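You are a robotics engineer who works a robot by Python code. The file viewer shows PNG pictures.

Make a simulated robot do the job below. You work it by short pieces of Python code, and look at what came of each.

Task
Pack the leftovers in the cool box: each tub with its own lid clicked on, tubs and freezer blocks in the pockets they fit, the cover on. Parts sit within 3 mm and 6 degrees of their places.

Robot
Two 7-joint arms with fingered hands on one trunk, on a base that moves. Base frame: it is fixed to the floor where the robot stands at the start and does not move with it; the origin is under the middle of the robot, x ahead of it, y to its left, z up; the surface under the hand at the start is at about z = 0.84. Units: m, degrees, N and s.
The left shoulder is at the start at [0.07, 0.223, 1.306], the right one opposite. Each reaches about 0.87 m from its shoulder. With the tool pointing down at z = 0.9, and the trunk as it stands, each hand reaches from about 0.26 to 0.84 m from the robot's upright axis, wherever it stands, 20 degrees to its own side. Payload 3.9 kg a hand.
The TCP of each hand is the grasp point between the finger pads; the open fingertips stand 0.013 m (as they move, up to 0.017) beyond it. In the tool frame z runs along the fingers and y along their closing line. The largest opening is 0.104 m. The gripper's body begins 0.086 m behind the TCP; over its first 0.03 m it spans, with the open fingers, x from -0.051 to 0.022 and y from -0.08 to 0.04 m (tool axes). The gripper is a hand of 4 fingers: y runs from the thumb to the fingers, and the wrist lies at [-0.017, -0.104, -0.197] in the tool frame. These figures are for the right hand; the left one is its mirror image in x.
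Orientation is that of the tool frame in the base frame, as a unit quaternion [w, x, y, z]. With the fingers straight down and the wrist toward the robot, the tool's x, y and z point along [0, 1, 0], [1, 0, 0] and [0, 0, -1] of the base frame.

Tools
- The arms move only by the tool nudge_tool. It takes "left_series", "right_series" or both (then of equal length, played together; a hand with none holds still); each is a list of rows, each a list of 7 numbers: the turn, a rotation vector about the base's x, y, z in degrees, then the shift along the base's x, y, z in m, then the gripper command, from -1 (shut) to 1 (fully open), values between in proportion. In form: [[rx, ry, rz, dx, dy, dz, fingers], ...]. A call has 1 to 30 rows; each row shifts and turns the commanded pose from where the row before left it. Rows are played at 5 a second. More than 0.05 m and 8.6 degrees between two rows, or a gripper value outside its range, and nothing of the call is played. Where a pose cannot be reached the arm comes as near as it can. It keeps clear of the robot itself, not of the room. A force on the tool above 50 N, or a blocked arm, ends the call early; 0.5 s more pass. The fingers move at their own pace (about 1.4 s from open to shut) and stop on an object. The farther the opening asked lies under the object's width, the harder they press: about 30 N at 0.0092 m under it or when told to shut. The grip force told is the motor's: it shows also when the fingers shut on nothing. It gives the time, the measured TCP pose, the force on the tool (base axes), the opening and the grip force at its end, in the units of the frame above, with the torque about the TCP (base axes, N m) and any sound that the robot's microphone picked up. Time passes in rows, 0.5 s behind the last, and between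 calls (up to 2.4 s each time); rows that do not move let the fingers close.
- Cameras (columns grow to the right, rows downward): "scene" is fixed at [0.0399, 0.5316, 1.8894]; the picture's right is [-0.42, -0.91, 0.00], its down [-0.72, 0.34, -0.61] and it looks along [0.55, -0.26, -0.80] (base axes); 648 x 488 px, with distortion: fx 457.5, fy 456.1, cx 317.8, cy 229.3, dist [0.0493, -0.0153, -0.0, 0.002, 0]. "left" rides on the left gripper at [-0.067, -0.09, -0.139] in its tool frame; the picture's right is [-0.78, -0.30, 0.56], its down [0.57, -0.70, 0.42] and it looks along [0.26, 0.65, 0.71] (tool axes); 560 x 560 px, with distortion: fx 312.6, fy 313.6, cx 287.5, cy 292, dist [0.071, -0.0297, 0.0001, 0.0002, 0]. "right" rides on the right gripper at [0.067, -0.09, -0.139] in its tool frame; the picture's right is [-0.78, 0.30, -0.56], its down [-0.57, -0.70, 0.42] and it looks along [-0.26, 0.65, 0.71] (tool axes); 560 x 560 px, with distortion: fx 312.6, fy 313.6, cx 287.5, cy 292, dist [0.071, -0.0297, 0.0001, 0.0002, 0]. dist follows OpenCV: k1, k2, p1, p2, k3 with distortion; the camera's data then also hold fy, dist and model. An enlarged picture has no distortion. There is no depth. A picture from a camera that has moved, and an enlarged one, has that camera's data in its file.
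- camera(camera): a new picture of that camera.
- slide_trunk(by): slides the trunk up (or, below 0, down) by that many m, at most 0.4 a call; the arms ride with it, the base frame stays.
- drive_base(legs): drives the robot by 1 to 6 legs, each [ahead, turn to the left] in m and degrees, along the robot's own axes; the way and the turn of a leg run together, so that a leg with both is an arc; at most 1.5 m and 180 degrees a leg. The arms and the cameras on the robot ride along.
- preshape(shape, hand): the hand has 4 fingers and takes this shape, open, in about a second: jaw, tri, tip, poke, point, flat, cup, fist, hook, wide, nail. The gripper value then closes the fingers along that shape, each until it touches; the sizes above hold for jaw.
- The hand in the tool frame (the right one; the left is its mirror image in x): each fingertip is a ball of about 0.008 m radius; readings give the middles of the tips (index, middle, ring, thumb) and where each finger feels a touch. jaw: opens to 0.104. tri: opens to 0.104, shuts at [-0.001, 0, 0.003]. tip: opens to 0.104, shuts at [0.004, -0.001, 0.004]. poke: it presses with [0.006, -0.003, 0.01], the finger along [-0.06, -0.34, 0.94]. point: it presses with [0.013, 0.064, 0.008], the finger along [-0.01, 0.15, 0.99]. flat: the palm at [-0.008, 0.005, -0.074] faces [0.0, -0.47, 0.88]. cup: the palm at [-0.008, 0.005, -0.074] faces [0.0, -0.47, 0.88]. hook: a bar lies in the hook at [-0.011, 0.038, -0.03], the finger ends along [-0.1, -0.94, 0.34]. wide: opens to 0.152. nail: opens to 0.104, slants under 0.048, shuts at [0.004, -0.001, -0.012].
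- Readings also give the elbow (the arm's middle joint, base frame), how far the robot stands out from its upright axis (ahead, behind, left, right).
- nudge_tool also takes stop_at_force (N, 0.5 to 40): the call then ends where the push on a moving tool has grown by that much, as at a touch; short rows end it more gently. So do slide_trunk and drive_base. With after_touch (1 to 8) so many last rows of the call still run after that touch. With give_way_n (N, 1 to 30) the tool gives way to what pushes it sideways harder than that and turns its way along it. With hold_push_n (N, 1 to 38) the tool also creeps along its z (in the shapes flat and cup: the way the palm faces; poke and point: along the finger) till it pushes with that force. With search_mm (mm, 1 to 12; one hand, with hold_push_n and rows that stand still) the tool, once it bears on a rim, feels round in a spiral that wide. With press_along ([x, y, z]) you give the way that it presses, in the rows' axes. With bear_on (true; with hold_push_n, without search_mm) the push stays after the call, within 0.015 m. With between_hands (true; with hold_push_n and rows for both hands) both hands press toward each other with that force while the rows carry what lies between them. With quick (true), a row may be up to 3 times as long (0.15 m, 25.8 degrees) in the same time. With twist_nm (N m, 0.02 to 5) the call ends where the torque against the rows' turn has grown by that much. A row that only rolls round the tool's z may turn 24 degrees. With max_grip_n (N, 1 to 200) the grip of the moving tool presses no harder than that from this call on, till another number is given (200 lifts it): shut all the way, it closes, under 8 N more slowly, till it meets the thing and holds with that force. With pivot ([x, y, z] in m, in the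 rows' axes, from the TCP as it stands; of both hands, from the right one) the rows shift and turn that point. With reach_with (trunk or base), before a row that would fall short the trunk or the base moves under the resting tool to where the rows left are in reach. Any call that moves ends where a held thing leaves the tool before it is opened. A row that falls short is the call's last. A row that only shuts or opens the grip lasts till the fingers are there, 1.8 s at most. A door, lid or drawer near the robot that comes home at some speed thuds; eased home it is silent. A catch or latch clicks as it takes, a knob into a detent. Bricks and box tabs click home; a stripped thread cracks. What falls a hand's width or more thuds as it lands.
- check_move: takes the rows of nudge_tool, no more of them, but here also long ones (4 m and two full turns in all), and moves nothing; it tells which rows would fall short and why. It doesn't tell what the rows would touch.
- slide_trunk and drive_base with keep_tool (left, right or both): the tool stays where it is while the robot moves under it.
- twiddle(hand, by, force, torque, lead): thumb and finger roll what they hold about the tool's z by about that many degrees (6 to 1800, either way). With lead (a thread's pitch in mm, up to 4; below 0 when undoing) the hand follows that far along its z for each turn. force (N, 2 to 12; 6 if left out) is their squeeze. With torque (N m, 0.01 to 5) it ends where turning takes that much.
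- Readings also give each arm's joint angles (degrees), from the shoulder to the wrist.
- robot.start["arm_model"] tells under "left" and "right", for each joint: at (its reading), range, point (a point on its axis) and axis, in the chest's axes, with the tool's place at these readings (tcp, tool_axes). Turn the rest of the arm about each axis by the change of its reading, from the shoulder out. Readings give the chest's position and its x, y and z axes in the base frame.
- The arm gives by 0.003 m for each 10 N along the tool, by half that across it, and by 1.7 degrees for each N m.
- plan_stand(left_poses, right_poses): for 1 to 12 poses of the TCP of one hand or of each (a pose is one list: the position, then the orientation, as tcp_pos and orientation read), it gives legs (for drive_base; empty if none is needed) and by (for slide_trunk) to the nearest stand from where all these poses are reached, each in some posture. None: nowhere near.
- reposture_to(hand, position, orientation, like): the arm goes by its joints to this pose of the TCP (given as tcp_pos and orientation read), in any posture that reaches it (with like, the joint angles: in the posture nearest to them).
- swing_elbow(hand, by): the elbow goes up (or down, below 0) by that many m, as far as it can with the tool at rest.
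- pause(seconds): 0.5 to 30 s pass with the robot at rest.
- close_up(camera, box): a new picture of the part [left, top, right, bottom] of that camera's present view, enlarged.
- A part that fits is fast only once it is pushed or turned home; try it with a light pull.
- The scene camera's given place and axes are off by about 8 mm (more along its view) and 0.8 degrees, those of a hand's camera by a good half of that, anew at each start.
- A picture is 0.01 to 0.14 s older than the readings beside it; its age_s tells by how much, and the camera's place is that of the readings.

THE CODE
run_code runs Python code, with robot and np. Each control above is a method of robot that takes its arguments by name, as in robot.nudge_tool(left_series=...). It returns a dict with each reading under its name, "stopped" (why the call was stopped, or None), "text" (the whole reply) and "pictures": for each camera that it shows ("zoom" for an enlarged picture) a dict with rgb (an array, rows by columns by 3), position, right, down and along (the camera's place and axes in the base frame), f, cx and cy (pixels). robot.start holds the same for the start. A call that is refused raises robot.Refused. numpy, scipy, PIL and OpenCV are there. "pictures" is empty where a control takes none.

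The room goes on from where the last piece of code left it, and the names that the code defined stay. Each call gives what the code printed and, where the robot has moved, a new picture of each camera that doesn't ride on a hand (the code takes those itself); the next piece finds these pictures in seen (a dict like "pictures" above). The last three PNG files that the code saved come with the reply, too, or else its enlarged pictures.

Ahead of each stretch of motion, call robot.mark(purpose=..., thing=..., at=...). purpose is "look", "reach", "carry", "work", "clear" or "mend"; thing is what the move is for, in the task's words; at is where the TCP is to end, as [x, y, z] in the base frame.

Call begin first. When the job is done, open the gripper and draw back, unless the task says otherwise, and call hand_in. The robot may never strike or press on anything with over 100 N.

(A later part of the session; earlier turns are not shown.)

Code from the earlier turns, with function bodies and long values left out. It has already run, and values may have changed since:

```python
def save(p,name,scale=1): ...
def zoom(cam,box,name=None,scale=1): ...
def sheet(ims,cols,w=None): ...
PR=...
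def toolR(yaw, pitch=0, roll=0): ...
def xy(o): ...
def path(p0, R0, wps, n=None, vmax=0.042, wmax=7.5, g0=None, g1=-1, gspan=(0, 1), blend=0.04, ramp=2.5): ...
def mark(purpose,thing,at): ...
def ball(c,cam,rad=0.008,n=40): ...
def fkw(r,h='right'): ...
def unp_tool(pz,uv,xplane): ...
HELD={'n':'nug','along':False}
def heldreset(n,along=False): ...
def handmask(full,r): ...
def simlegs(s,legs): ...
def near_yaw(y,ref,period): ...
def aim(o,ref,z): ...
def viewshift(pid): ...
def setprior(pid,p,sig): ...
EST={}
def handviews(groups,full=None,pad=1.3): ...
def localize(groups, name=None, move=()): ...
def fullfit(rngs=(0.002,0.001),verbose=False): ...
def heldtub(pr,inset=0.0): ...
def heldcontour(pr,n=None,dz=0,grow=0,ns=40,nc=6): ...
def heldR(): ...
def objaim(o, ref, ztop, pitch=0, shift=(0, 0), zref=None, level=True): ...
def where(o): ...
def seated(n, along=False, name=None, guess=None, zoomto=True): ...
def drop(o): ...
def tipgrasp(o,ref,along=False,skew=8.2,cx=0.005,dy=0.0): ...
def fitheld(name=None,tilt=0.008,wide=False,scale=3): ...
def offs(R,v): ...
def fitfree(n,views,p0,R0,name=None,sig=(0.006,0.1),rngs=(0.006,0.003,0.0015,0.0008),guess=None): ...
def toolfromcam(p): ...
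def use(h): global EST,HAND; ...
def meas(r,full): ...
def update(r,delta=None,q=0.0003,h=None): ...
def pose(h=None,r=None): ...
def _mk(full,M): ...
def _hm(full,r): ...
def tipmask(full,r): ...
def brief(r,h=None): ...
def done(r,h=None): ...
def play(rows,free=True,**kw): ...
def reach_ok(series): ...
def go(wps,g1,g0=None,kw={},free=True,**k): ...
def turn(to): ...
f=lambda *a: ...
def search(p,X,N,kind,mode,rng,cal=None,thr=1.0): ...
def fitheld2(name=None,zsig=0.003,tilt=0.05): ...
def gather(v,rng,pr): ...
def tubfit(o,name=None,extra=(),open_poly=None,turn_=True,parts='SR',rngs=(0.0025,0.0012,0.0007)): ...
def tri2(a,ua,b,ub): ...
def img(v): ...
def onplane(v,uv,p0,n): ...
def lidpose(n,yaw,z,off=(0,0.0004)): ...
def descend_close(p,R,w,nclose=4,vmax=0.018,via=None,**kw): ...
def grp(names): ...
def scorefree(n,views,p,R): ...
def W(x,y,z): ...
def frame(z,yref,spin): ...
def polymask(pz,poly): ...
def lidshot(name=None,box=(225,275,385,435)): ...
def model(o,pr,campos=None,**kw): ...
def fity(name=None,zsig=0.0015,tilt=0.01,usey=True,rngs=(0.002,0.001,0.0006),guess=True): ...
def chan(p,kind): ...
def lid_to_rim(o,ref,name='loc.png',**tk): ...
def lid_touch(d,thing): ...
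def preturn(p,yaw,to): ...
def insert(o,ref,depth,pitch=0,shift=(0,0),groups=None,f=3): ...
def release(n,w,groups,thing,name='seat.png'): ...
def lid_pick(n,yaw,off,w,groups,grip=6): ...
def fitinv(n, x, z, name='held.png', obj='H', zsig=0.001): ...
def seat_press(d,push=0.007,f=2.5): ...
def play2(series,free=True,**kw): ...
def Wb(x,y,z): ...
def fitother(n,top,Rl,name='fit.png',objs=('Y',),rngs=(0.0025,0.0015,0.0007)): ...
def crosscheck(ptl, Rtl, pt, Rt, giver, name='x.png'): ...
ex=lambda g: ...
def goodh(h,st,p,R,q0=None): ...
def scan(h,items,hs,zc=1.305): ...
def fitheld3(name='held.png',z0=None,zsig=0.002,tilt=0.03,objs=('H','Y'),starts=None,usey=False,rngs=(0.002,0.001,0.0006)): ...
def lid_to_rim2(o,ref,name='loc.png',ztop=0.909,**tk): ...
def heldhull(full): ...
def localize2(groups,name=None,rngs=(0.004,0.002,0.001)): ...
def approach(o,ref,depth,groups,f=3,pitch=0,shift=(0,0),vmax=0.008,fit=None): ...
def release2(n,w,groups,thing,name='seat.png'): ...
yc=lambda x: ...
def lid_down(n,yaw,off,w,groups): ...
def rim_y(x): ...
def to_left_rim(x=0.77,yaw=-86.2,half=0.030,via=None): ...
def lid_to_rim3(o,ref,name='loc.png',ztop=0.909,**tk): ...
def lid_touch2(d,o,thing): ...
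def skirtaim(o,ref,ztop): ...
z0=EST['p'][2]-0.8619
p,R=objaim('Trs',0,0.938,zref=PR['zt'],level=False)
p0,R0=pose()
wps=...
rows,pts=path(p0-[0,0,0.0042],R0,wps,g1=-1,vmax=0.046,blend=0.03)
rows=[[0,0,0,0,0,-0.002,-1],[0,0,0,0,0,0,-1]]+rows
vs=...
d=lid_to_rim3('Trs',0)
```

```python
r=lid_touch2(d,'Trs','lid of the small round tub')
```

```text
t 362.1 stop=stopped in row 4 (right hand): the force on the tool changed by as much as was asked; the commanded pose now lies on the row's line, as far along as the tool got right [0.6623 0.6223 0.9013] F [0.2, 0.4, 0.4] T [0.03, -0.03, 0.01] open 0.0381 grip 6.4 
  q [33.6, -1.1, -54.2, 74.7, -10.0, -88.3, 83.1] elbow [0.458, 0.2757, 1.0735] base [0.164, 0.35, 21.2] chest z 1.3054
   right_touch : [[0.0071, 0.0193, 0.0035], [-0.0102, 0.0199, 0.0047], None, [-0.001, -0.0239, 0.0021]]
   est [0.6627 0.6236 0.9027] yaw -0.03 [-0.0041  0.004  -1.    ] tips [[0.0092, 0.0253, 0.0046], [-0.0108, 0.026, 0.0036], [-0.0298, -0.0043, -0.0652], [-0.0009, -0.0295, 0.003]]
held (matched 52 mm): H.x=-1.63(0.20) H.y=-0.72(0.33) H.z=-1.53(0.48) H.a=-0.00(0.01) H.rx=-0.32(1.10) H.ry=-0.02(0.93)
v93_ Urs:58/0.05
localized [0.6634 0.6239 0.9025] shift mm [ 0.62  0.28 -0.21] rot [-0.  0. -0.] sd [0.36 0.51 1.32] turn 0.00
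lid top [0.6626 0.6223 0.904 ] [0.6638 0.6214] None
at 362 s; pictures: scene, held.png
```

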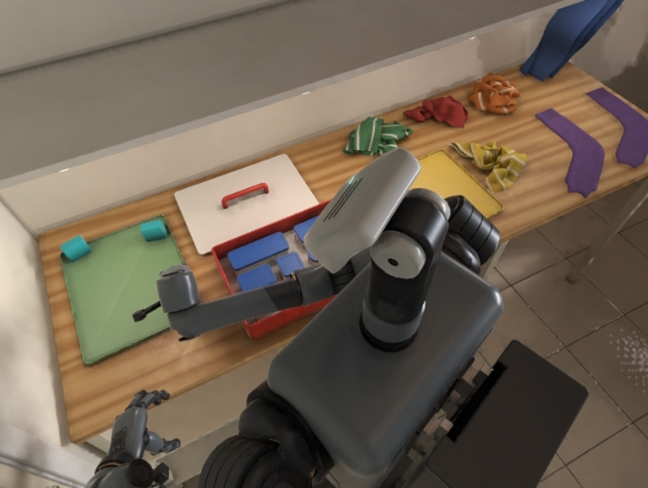

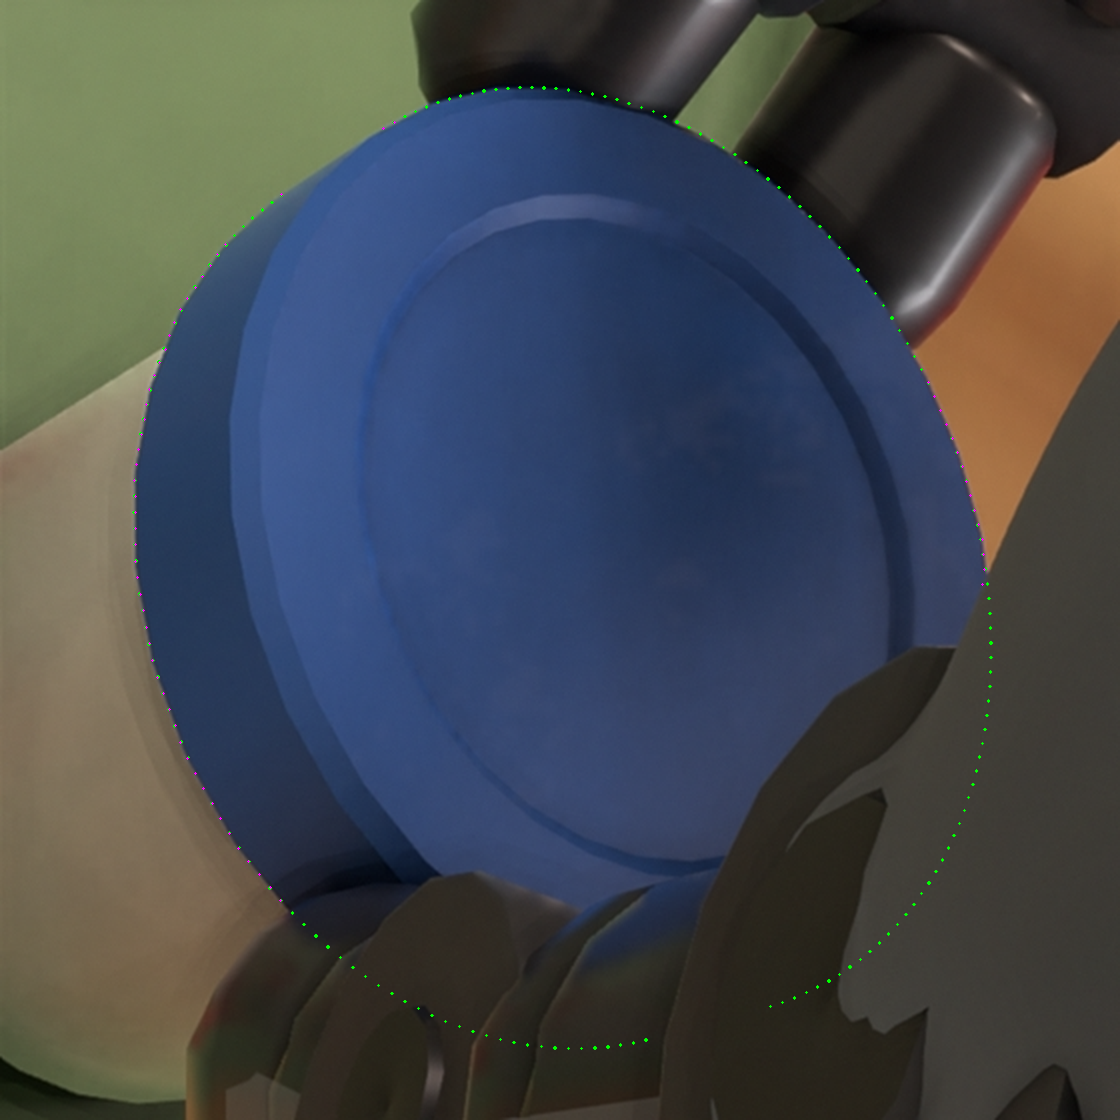

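```python
r=play([[0,0,0,0.0006,-0.0004,0.0008,-1],[0,0,0,0.0004,-0.0004,0,-1]],free=False)
fitheld3(zsig=0.0004,tilt=0.03,objs=('H',),name=None); EST['p'][2]=0.9032 if abs(EST['p'][2]-0.9032)<0.001 else EST['p'][2]
tubfit('Trs','loc.png',parts='U',turn_=False)
t_=(EST['p']+EST['R']@[PR['H.x'],PR['H.y'],PR['H.z']]); print('lid top',t_.round(4),((t_[:2]-xy('Trs'))*1000).round(2))
```

```text
t 362.6 stop=None right [0.6646 0.6215 0.9019] F [-0.9, 1.0, 0.8] T [0.0, 0.03, 0.0] open 0.0381 grip 6.3 
  q [33.6, -1.0, -54.0, 74.8, -9.8, -88.3, 82.8] elbow [0.4596, 0.2751, 1.0739] base [0.164, 0.35, 21.2] chest z 1.3054
   right_touch : [[0.0067, 0.0201, 0.0034], [-0.0096, 0.0214, 0.0026], None, [-0.0009, -0.0236, 0.0013]]
   est [0.6651 0.6227 0.9032] yaw -0.12 [-0.006   0.0021 -1.    ] tips [[0.0092, 0.0253, 0.0046], [-0.0108, 0.026, 0.0036], [-0.0298, -0.0043, -0.0652], [-0.0009, -0.0295, 0.003]]
held (matched 52 mm): H.x=-1.70(0.18) H.y=-0.72(0.29) H.z=-1.46(0.39) H.a=0.00(0.01) H.rx=0.38(1.10) H.ry=1.22(0.92)
v94_ Urs:57/0.04
localized [0.6654 0.623  0.9029] shift mm [ 0.29  0.39 -0.26] rot [-0.  0. -0.] sd [0.37 0.51 1.32] turn 0.00
lid top [0.6647 0.6213 0.9044] [ 0.85 -0.05]
at 363 s; pictures: scene, loc.png
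```

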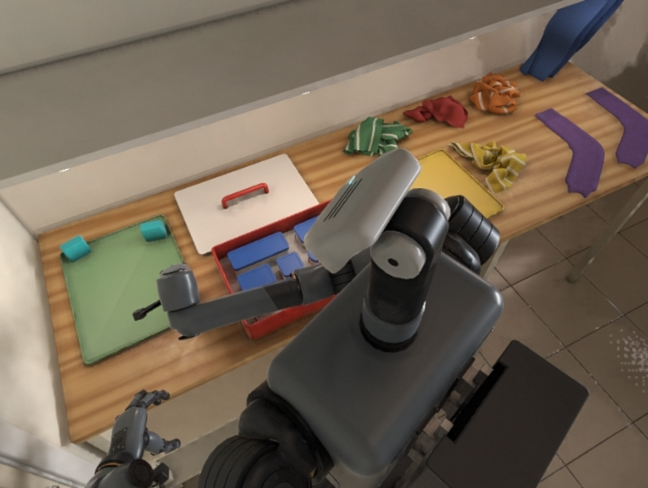

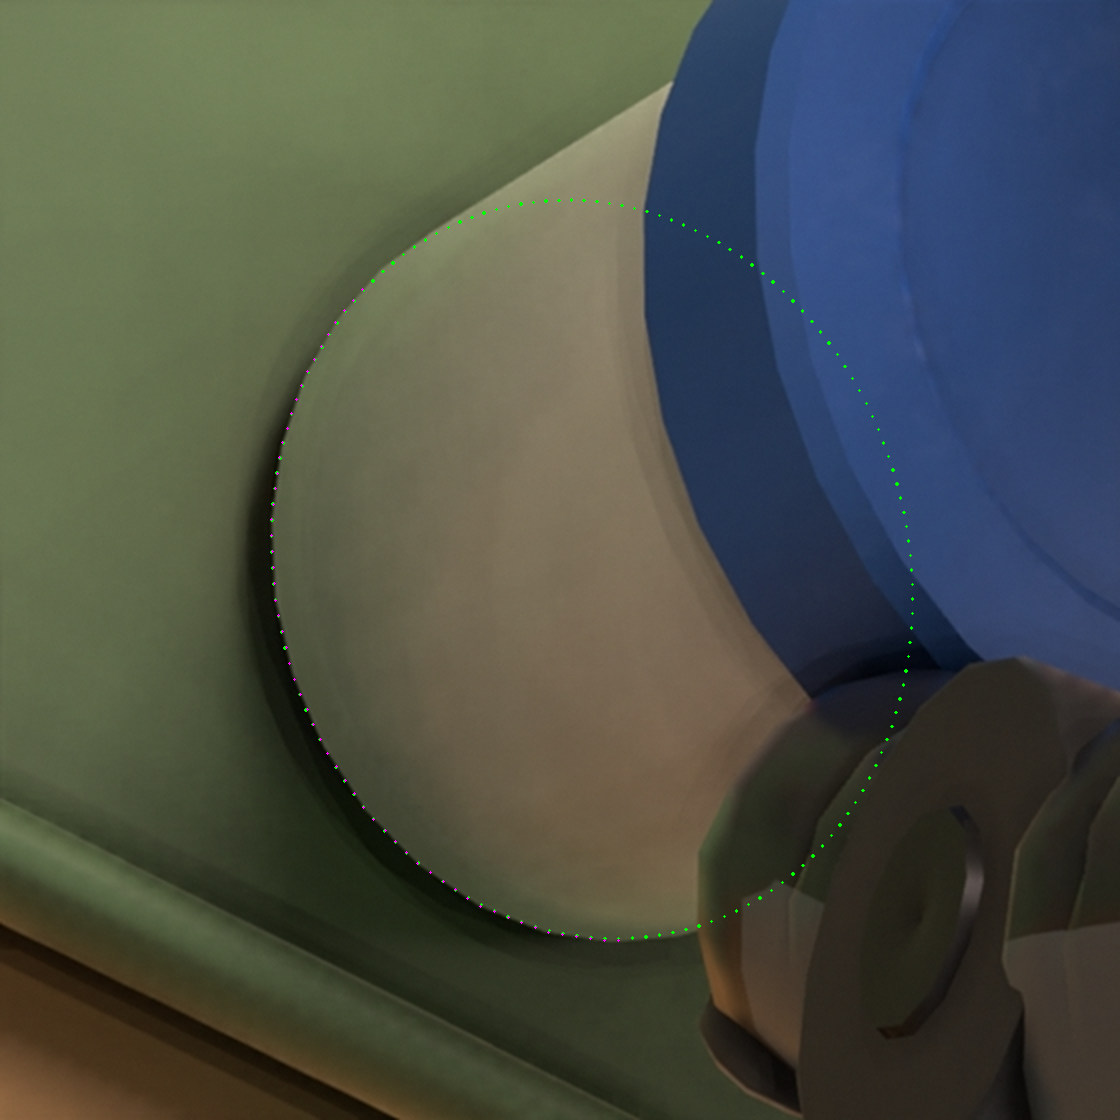

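```python
rows=[[0,0,0,0,0,-0.0015,-1]]*4+[[0,0,0,0,0,-0.001,-1]]*2
r=play(rows,stop_at_force=2.5); fitheld3(zsig=0.0005,tilt=0.03,objs=('H',)); tubfit('Trs',None,parts='U',turn_=False)
t_=(EST['p']+EST['R']@[PR['H.x'],PR['H.y'],PR['H.z']]); print('lid top',t_.round(4),((t_[:2]-xy('Trs'))*1000).round(2))
```

```text
t 364.3 stop=None right [0.6655 0.6215 0.8961] F [1.2, -0.8, 2.1] T [-0.01, -0.02, -0.03] open 0.0381 grip 6.4 
  q [33.5, -1.1, -54.3, 73.7, -10.0, -87.3, 83.4] elbow [0.4558, 0.2783, 1.0706] base [0.164, 0.35, 21.2] chest z 1.3055
   right_touch : [[0.0073, 0.0195, 0.0029], [-0.0104, 0.021, 0.0044], None, [-0.0013, -0.0244, 0.0026]]
   reading minus reckoning mm [-0.4  0.4  2.1]
   est [0.6653 0.6232 0.8956] yaw -0.05 [-0.0047  0.0023 -1.    ] tips [[0.0092, 0.0253, 0.0046], [-0.0108, 0.026, 0.0036], [-0.0298, -0.0043, -0.0652], [-0.0009, -0.0295, 0.003]]
held (matched 51 mm): H.x=-1.70(0.20) H.y=-0.59(0.34) H.z=-1.54(0.48) H.a=-0.00(0.01) H.rx=-0.39(1.10) H.ry=-0.09(0.93)
v95_ Urs:57/0.04
localized [0.6656 0.6229 0.8956] shift mm [ 0.29 -0.3  -0.  ] rot [-0. -0.  0.] sd [0.35 0.5  1.32] turn 0.00
lid top [0.665  0.6212 0.8971] [ 1.17 -0.22]
at 364 s; pictures: scene, held.png
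```

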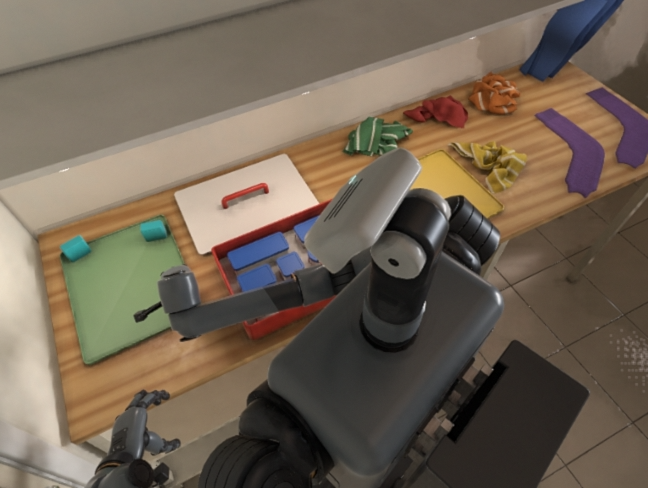

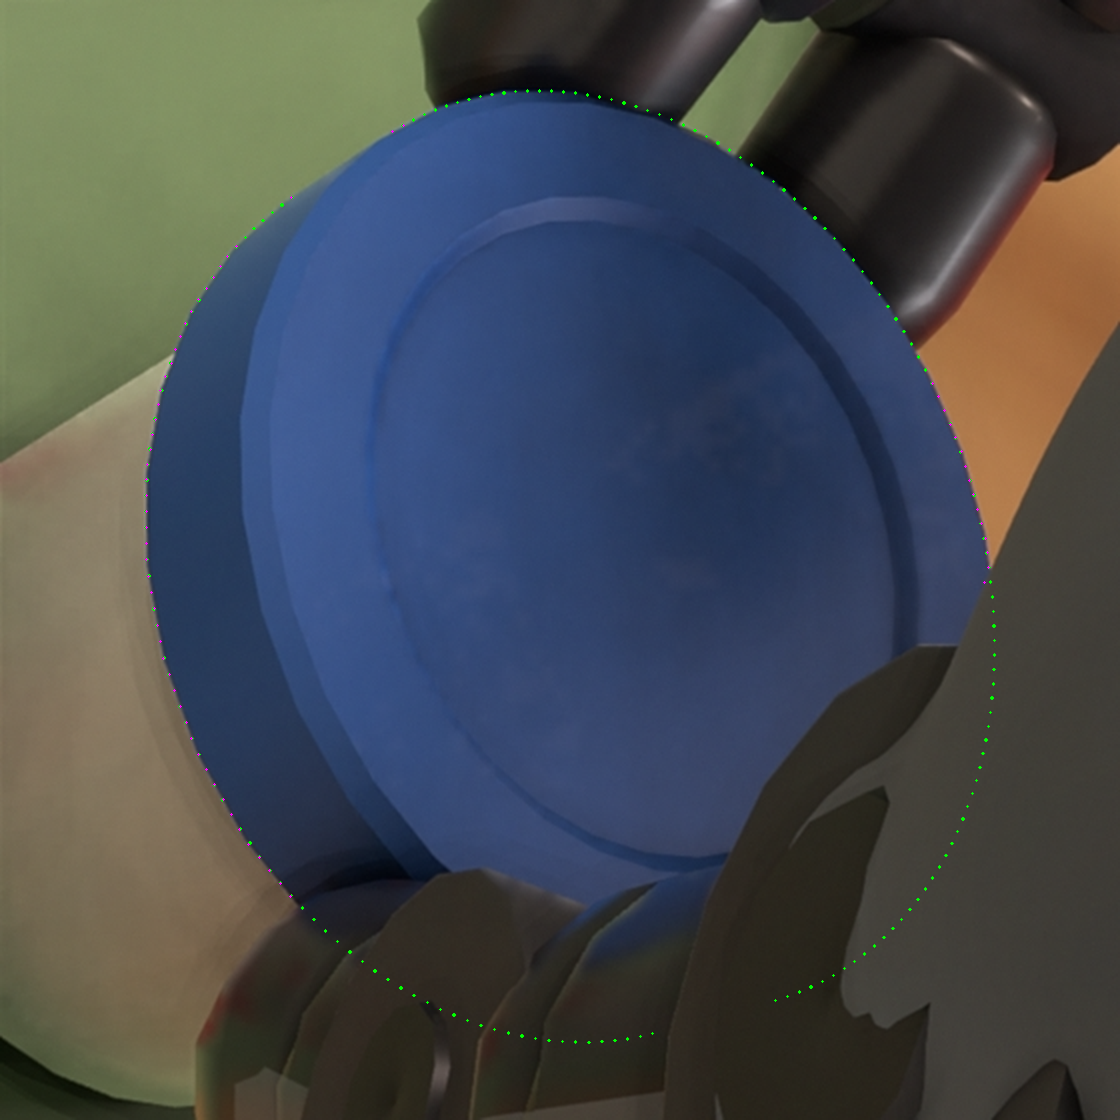

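```python
r=play([[0,0,0,0,0,0,-1]]*6,free=False,hold_push_n=18,max_grip_n=200)
print(r.get('heard'))
HELD['z']=-0.003
v=fitheld3(zsig=0.002,objs=('H',),rngs=(0.003,0.0015,0.0007))
```

```text
t 365.7 stop=None right [0.6644 0.6234 0.893 ] F [0.2, -0.8, 15.7] T [-0.01, 0.0, -0.05] open 0.0343 grip 30.0 
  q [33.4, -1.4, -54.6, 72.5, -10.5, -86.1, 83.9] elbow [0.4576, 0.2727, 1.0751] base [0.164, 0.35, 21.2] chest z 1.3059
   right_mean force : [-0.4, -1.09, 12.58]
   right_touch : [[0.0068, 0.0184, 0.0026], [-0.0108, 0.0209, 0.0033], None, [-0.0009, -0.0234, 0.0024]]
   heard : snap
   est [0.6644 0.6244 0.8938] yaw -0.01 [ 0.0051  0.0048 -1.    ] tips [[0.0082, 0.0237, 0.003], [-0.0109, 0.0255, 0.003], [-0.0299, -0.0034, -0.0643], [-0.0006, -0.0277, 0.0034]]
snap
held (matched 41 mm): H.x=-2.73(0.51) H.y=-0.33(0.91) H.z=-3.97(1.36) H.a=-0.00(0.01) H.rx=-0.56(1.36) H.ry=-0.47(1.17)
at 366 s; pictures: scene, held.png
```

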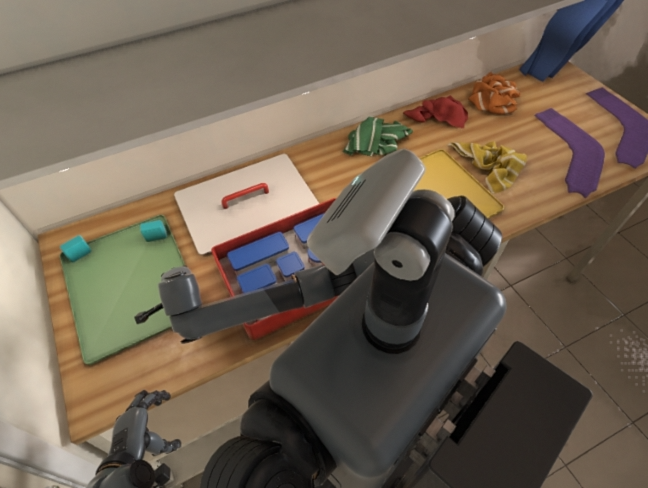

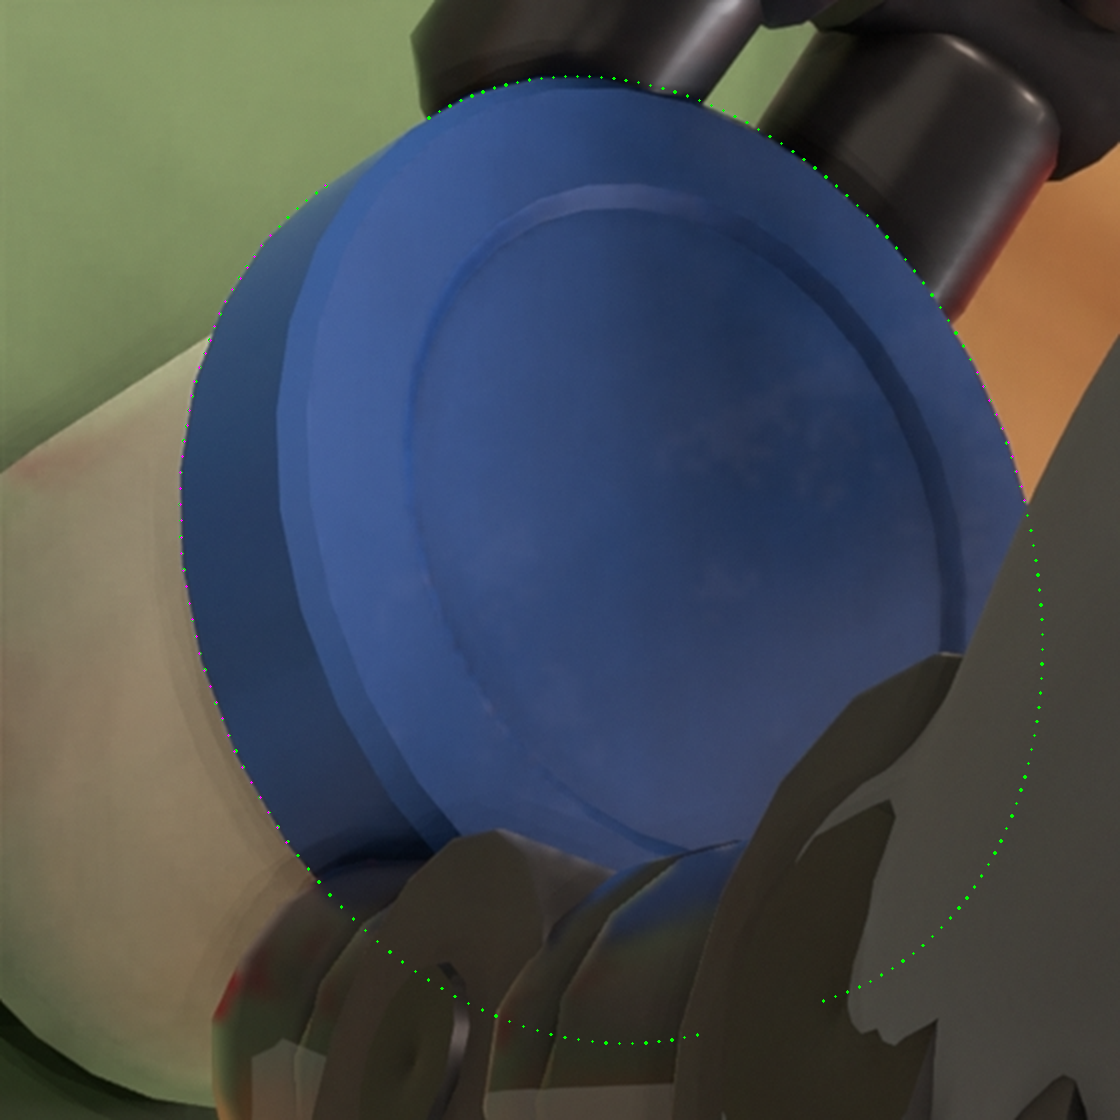

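```python
HELD.update(tub=True,z=-0.0035); PR.update({'H.x':-0.0026,'H.y':-0.0005,'H.z':-0.0035,'H.a':0,'H.rx':0,'H.ry':0})
p0,R0=pose()
for yw in (-12,-18,-24):
    p,R=objaim('Prs',yw,0.938)
    wps=[(p0+[0,0,0.05],R0),(np.r_[p0[:2]+[0.003,-0.025],0.983],toolR(-1)),(np.r_[p[:2]+[0.006,0.025],0.98],R),(p+[0,0,0.022],R),(p,R)]
    rows,pts=path(p0-[0,0,0.007],R0,wps,g1=-1,vmax=0.04,blend=0.025)
    ok=reach_ok({'right':rows+[[0,0,0,0,0,-0.035,-1]]}); print(yw,ok,len(rows))
    if ok: break
print(pts.round(3)[[3,4,5,-6,-5,-4,-3]])
```

```text
-12 True 16
[[0.665 0.617 0.955]
 [0.667 0.592 0.982]
 [0.666 0.553 0.983]
 [0.657 0.313 0.981]
 [0.656 0.273 0.98 ]
 [0.655 0.233 0.98 ]
 [0.65  0.203 0.963]]
at 366 s; pictures: scene
```

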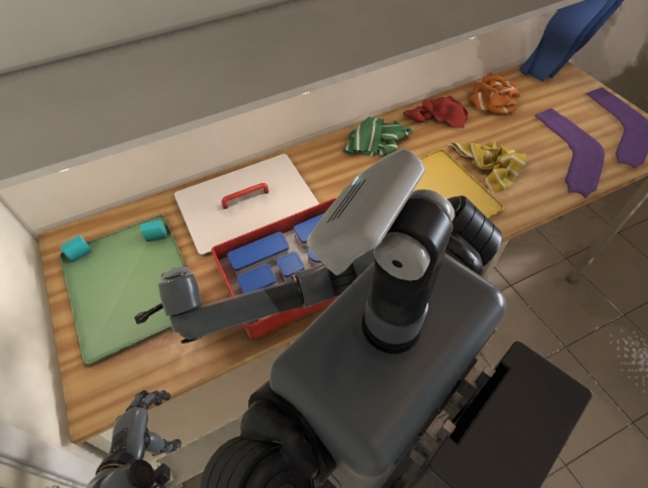

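```python
mark('carry','small round tub',objaim('Prs',-12,0.907)[0])
r=play(rows,free=False,max_grip_n=13)
PR['H.x']-=0.001; fitheld('held.png',tilt=0.06,scale=2,wide=True)
save(EST['full'],'r.png',2)
G=[['Prs'],['Pb1'],['Pb2']]
vs=localize2(G,'loc.png'); where('Prs')
```

```text
t 369.4 stop=None right [0.6491 0.1937 0.931 ] F [-0.2, 0.7, -0.7] T [-0.01, -0.01, -0.01] open 0.0365 grip 12.7 
  q [-24.9, 41.4, -17.5, 135.0, -5.2, -79.1, 67.4] elbow [0.2933, -0.0349, 1.0976] base [0.164, 0.35, 21.2] chest z 1.3066
   right_touch : [[0.007, 0.0193, 0.0028], [-0.0108, 0.0204, 0.0039], None, [-0.0019, -0.0228, 0.0015]]
   est [0.6488 0.1953 0.9319] yaw -11.98 [-0.0094 -0.004  -0.9999] tips [[0.0082, 0.0237, 0.003], [-0.0114, 0.0257, 0.0044], [-0.0305, -0.0039, -0.0653], [-0.0023, -0.0287, 0.0034]]
held (outline matched 94 mm): H.x=-2.61(0.17) H.y=-1.17(0.25) H.z=-3.40(0.34) H.a=0.00(0.01) H.rx=0.89(0.26) H.ry=2.42(0.20)
v96_ Prs:56/0.05 Pb1:82/0.08 Pb2:91/0.07
localized [0.6492 0.1955 0.9312] shift mm [ 0.49  0.23 -0.7 ] rot [-0. -0. -0.] sd [0.25 0.26 0.29]
top [0.6476 0.1932 0.9346] bottom depth in pocket mm -19.6 axis offset at foam mm [-0.7  3.4] yaw off -13.60 lean [-0.9  2.3]
at 369 s; pictures: scene, held.png, r.png, loc.png
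```

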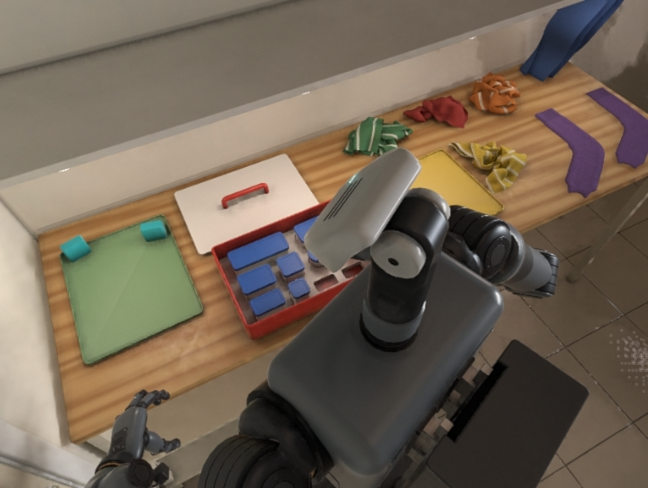

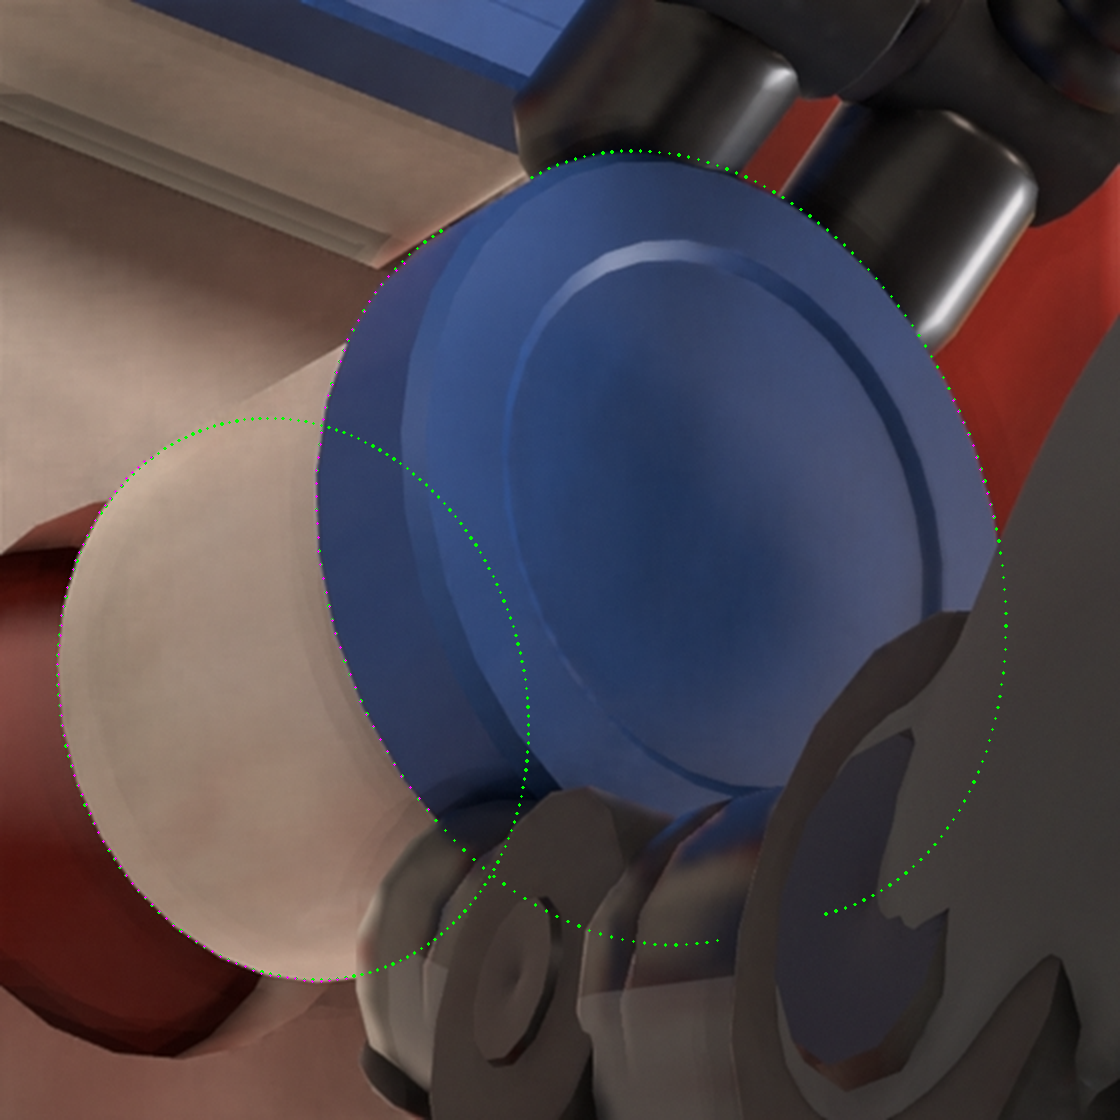

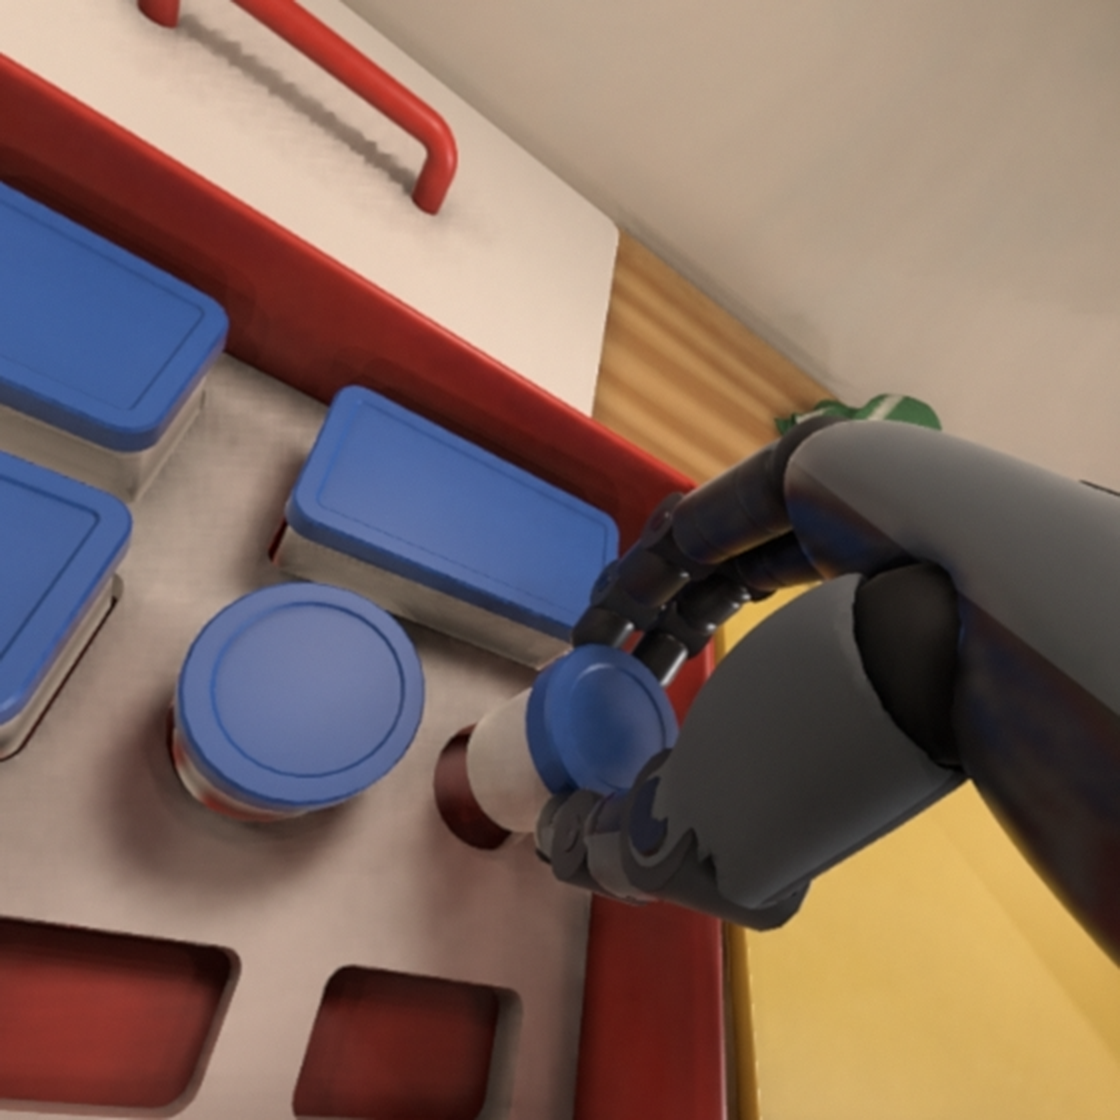

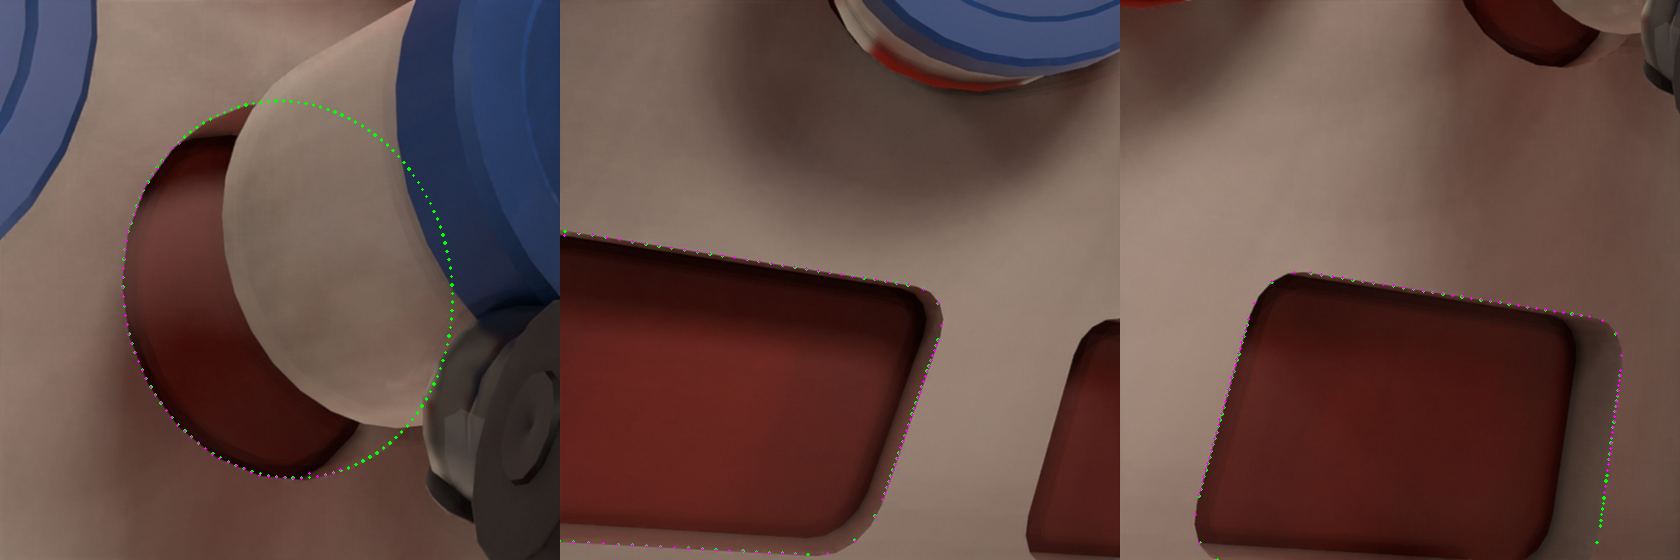

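```python
CV2=dict(p=zoom('right',[50,0,250,200]),pid=vs[0]['pid'])
ims=[seated(n) for n in ('rnd','nug')]; save(sheet(ims,2),'seat.png')
HELD['z']=-0.0034
r=approach('Prs',-12,-0.003,G)
```

```text
right H:167/0.12
rnd lid off its seat (x: left, y: far, z: down; mm, deg): x=-2.1(0.1) y=2.1(0.1) z=2.6(0.4) a=0.0(0.0) rx=5.1(0.7) ry=1.6(0.7)
right H:139/0.02
nug lid off its seat (x: left, y: far, z: down; mm, deg): x=-1.0(0.1) y=0.6(0.6) z=1.9(0.8) a=-1.2(0.3) rx=-0.8(0.6) ry=-0.1(0.3)
t 370.7 stop=None right [0.6486 0.1916 0.9139] F [-0.1, -0.8, -0.9] T [0.01, 0.02, 0.0] open 0.0365 grip 9.0 
  q [-24.9, 40.9, -20.2, 132.2, -9.6, -77.8, 68.6] elbow [0.2906, -0.0325, 1.0948] base [0.164, 0.35, 21.2] chest z 1.3066
   right_touch : [[0.0074, 0.0205, 0.003], [-0.0105, 0.0204, 0.0044], None, [-0.0005, -0.0232, 0.0023]]
   reading minus reckoning mm [-0.3 -2.  -0.1]
   est [0.6487 0.1943 0.9146] yaw -11.90 [ 0.0046 -0.0421 -0.9991] tips [[0.0088, 0.0249, 0.0036], [-0.0114, 0.0257, 0.0044], [-0.0305, -0.0039, -0.0653], [-0.0015, -0.0286, 0.0034]]
held (outline matched 93 mm): H.x=-1.91(0.17) H.y=-1.22(0.25) H.z=-3.25(0.35) H.a=0.00(0.01) H.rx=0.83(0.26) H.ry=2.16(0.20)
v97_ Prs:24/0.03 Pb1:59/0.07 Pb2:90/0.09
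localized [0.6478 0.1933 0.9139] shift mm [-0.93 -1.03 -0.69] rot [ 0.02 -0.01 -0.02] sd [0.26 0.26 0.37]
top [0.6462 0.1918 0.9172] bottom depth in pocket mm -2.1 axis offset at foam mm [-1.  -1.1] yaw off -13.51 lean [-0.1 -0.1]
at 371 s; pictures: scene, seat.png, held.png
```

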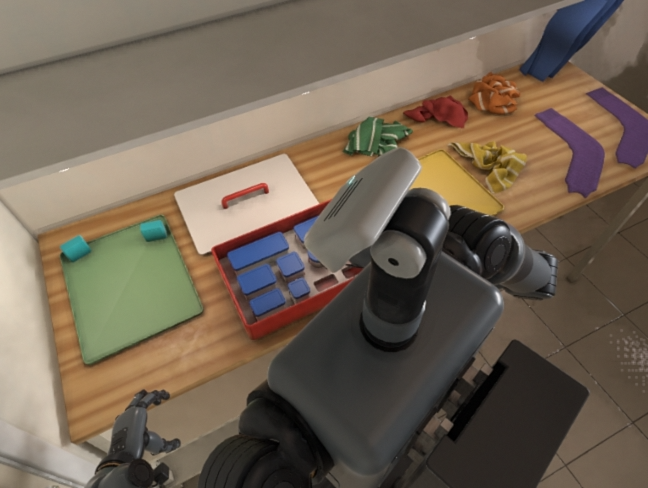

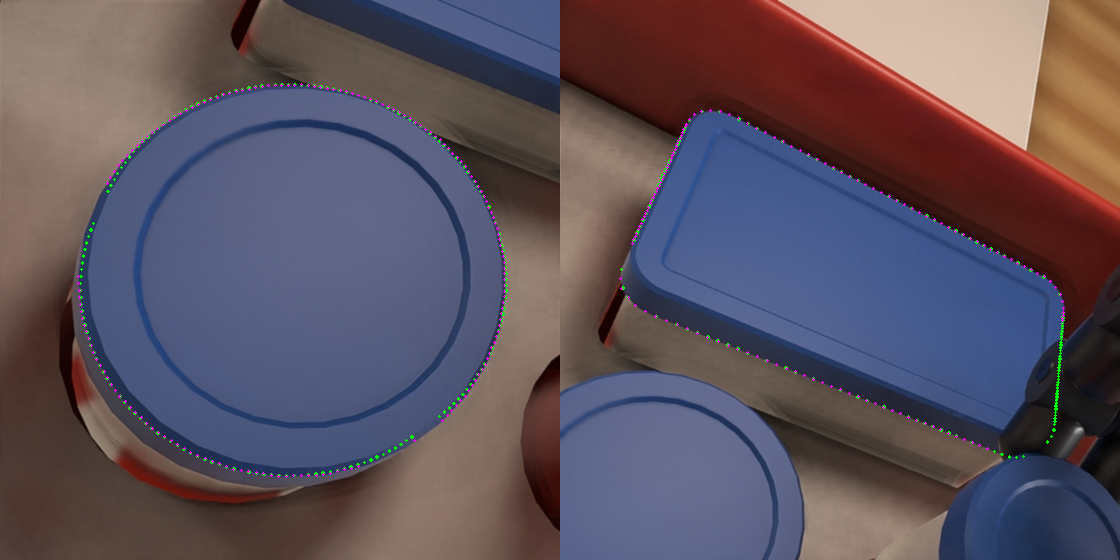

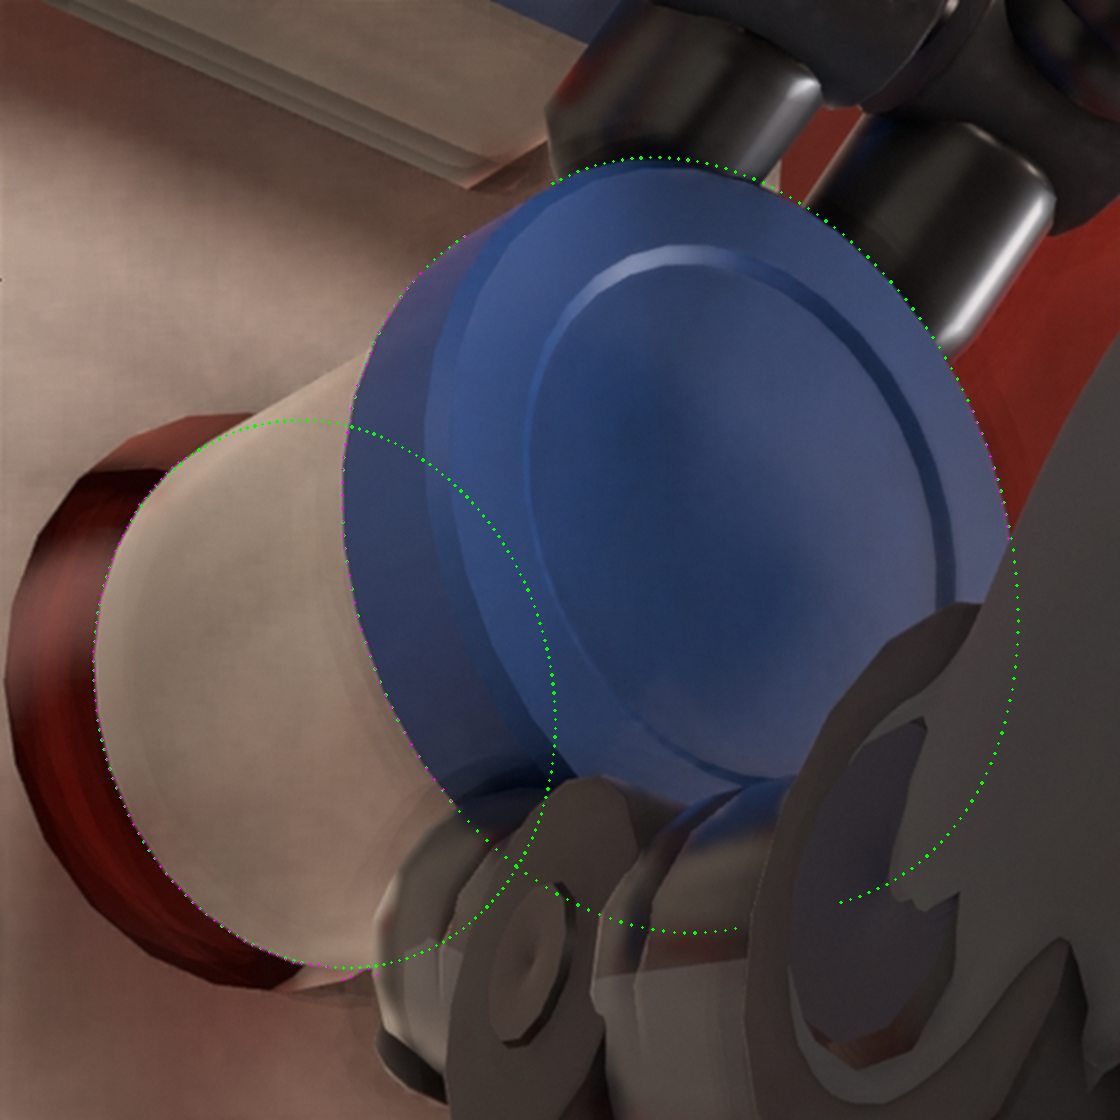

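```python
r=play([[0,0,0,0.0007,0.0008,-0.0003,-1],[0,0,0,0,0,-0.003,-1],[0,0,0,0,0,-0.004,-1],[0,0,0,0,0,-0.003,-1],[0,0,0,0,0,-0.0015,-1]],stop_at_force=3)
G=[['Pb1'],['Pb2']]; localize2(G); where('Prs')
if not r['stopped'] and np.linalg.norm(r['right_force'])<2.5:
    r=release2('rs',0.049,G,'small round tub')
```

```text
t 372.1 stop=None right [0.6477 0.1922 0.9013] F [0.0, 0.0, -1.0] T [-0.01, -0.01, 0.05] open 0.0365 grip 8.8 
  q [-24.8, 40.4, -21.0, 130.1, -10.5, -76.1, 69.1] elbow [0.2875, -0.0325, 1.0931] base [0.164, 0.35, 21.2] chest z 1.3066
   right_touch : [[0.0071, 0.0201, 0.0029], [-0.0102, 0.0213, 0.0042], None, [-0.0013, -0.0228, 0.0018]]
   reading minus reckoning mm [-0.5 -0.7  0.1]
   est [0.6483 0.1939 0.9021] yaw -11.74 [ 0.0048 -0.0424 -0.9991] tips [[0.0088, 0.0249, 0.0036], [-0.0114, 0.0257, 0.0044], [-0.0305, -0.0039, -0.0653], [-0.0015, -0.0286, 0.0034]]
v98_ Pb1:59/0.11 Pb2:88/0.11
localized [0.6491 0.1941 0.902 ] shift mm [ 0.76  0.17 -0.15] rot [ 0.03 -0.02 -0.04] sd [0.25 0.26 0.38]
top [0.6475 0.1926 0.9053] bottom depth in pocket mm 9.8 axis offset at foam mm [ 0.3 -0.4] yaw off -13.35 lean [-0.1 -0.1]
t 373.7 stop=None right [0.6477 0.1923 0.9017] F [0.8, -1.0, 0.5] T [-0.03, 0.0, -0.05] open 0.0484 grip 0.1 
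  q [-24.8, 40.4, -21.0, 130.2, -10.5, -76.1, 69.1] elbow [0.2875, -0.0325, 1.0931] base [0.164, 0.35, 21.2] chest z 1.3066
   right_mean force : [0.04, -0.14, -0.25]
   reading minus reckoning mm [-1.1 -0.6  0.6]
   est [0.6488 0.1939 0.9021] yaw -11.74 [ 0.0052 -0.0419 -0.9991] tips [[0.0095, 0.0317, 0.0035], [-0.011, 0.0315, 0.004], [-0.0303, -0.0071, -0.055], [0.0004, -0.0332, 0.0036]]
v99_ Pb1:59/0.11 Pb2:88/0.10
localized [0.6492 0.1941 0.9024] shift mm [0.36 0.21 0.23] rot [ 0.03 -0.02 -0.04] sd [0.25 0.27 0.38]
right H:111/0.03
rs lid off its seat (x: left, y: far, z: down; mm, deg): x=0.7(0.7) y=1.4(0.8) z=1.0(1.4) a=-0.0(0.0) rx=0.3(1.0) ry=-0.2(1.1)
at 374 s; pictures: scene, seat.png
```

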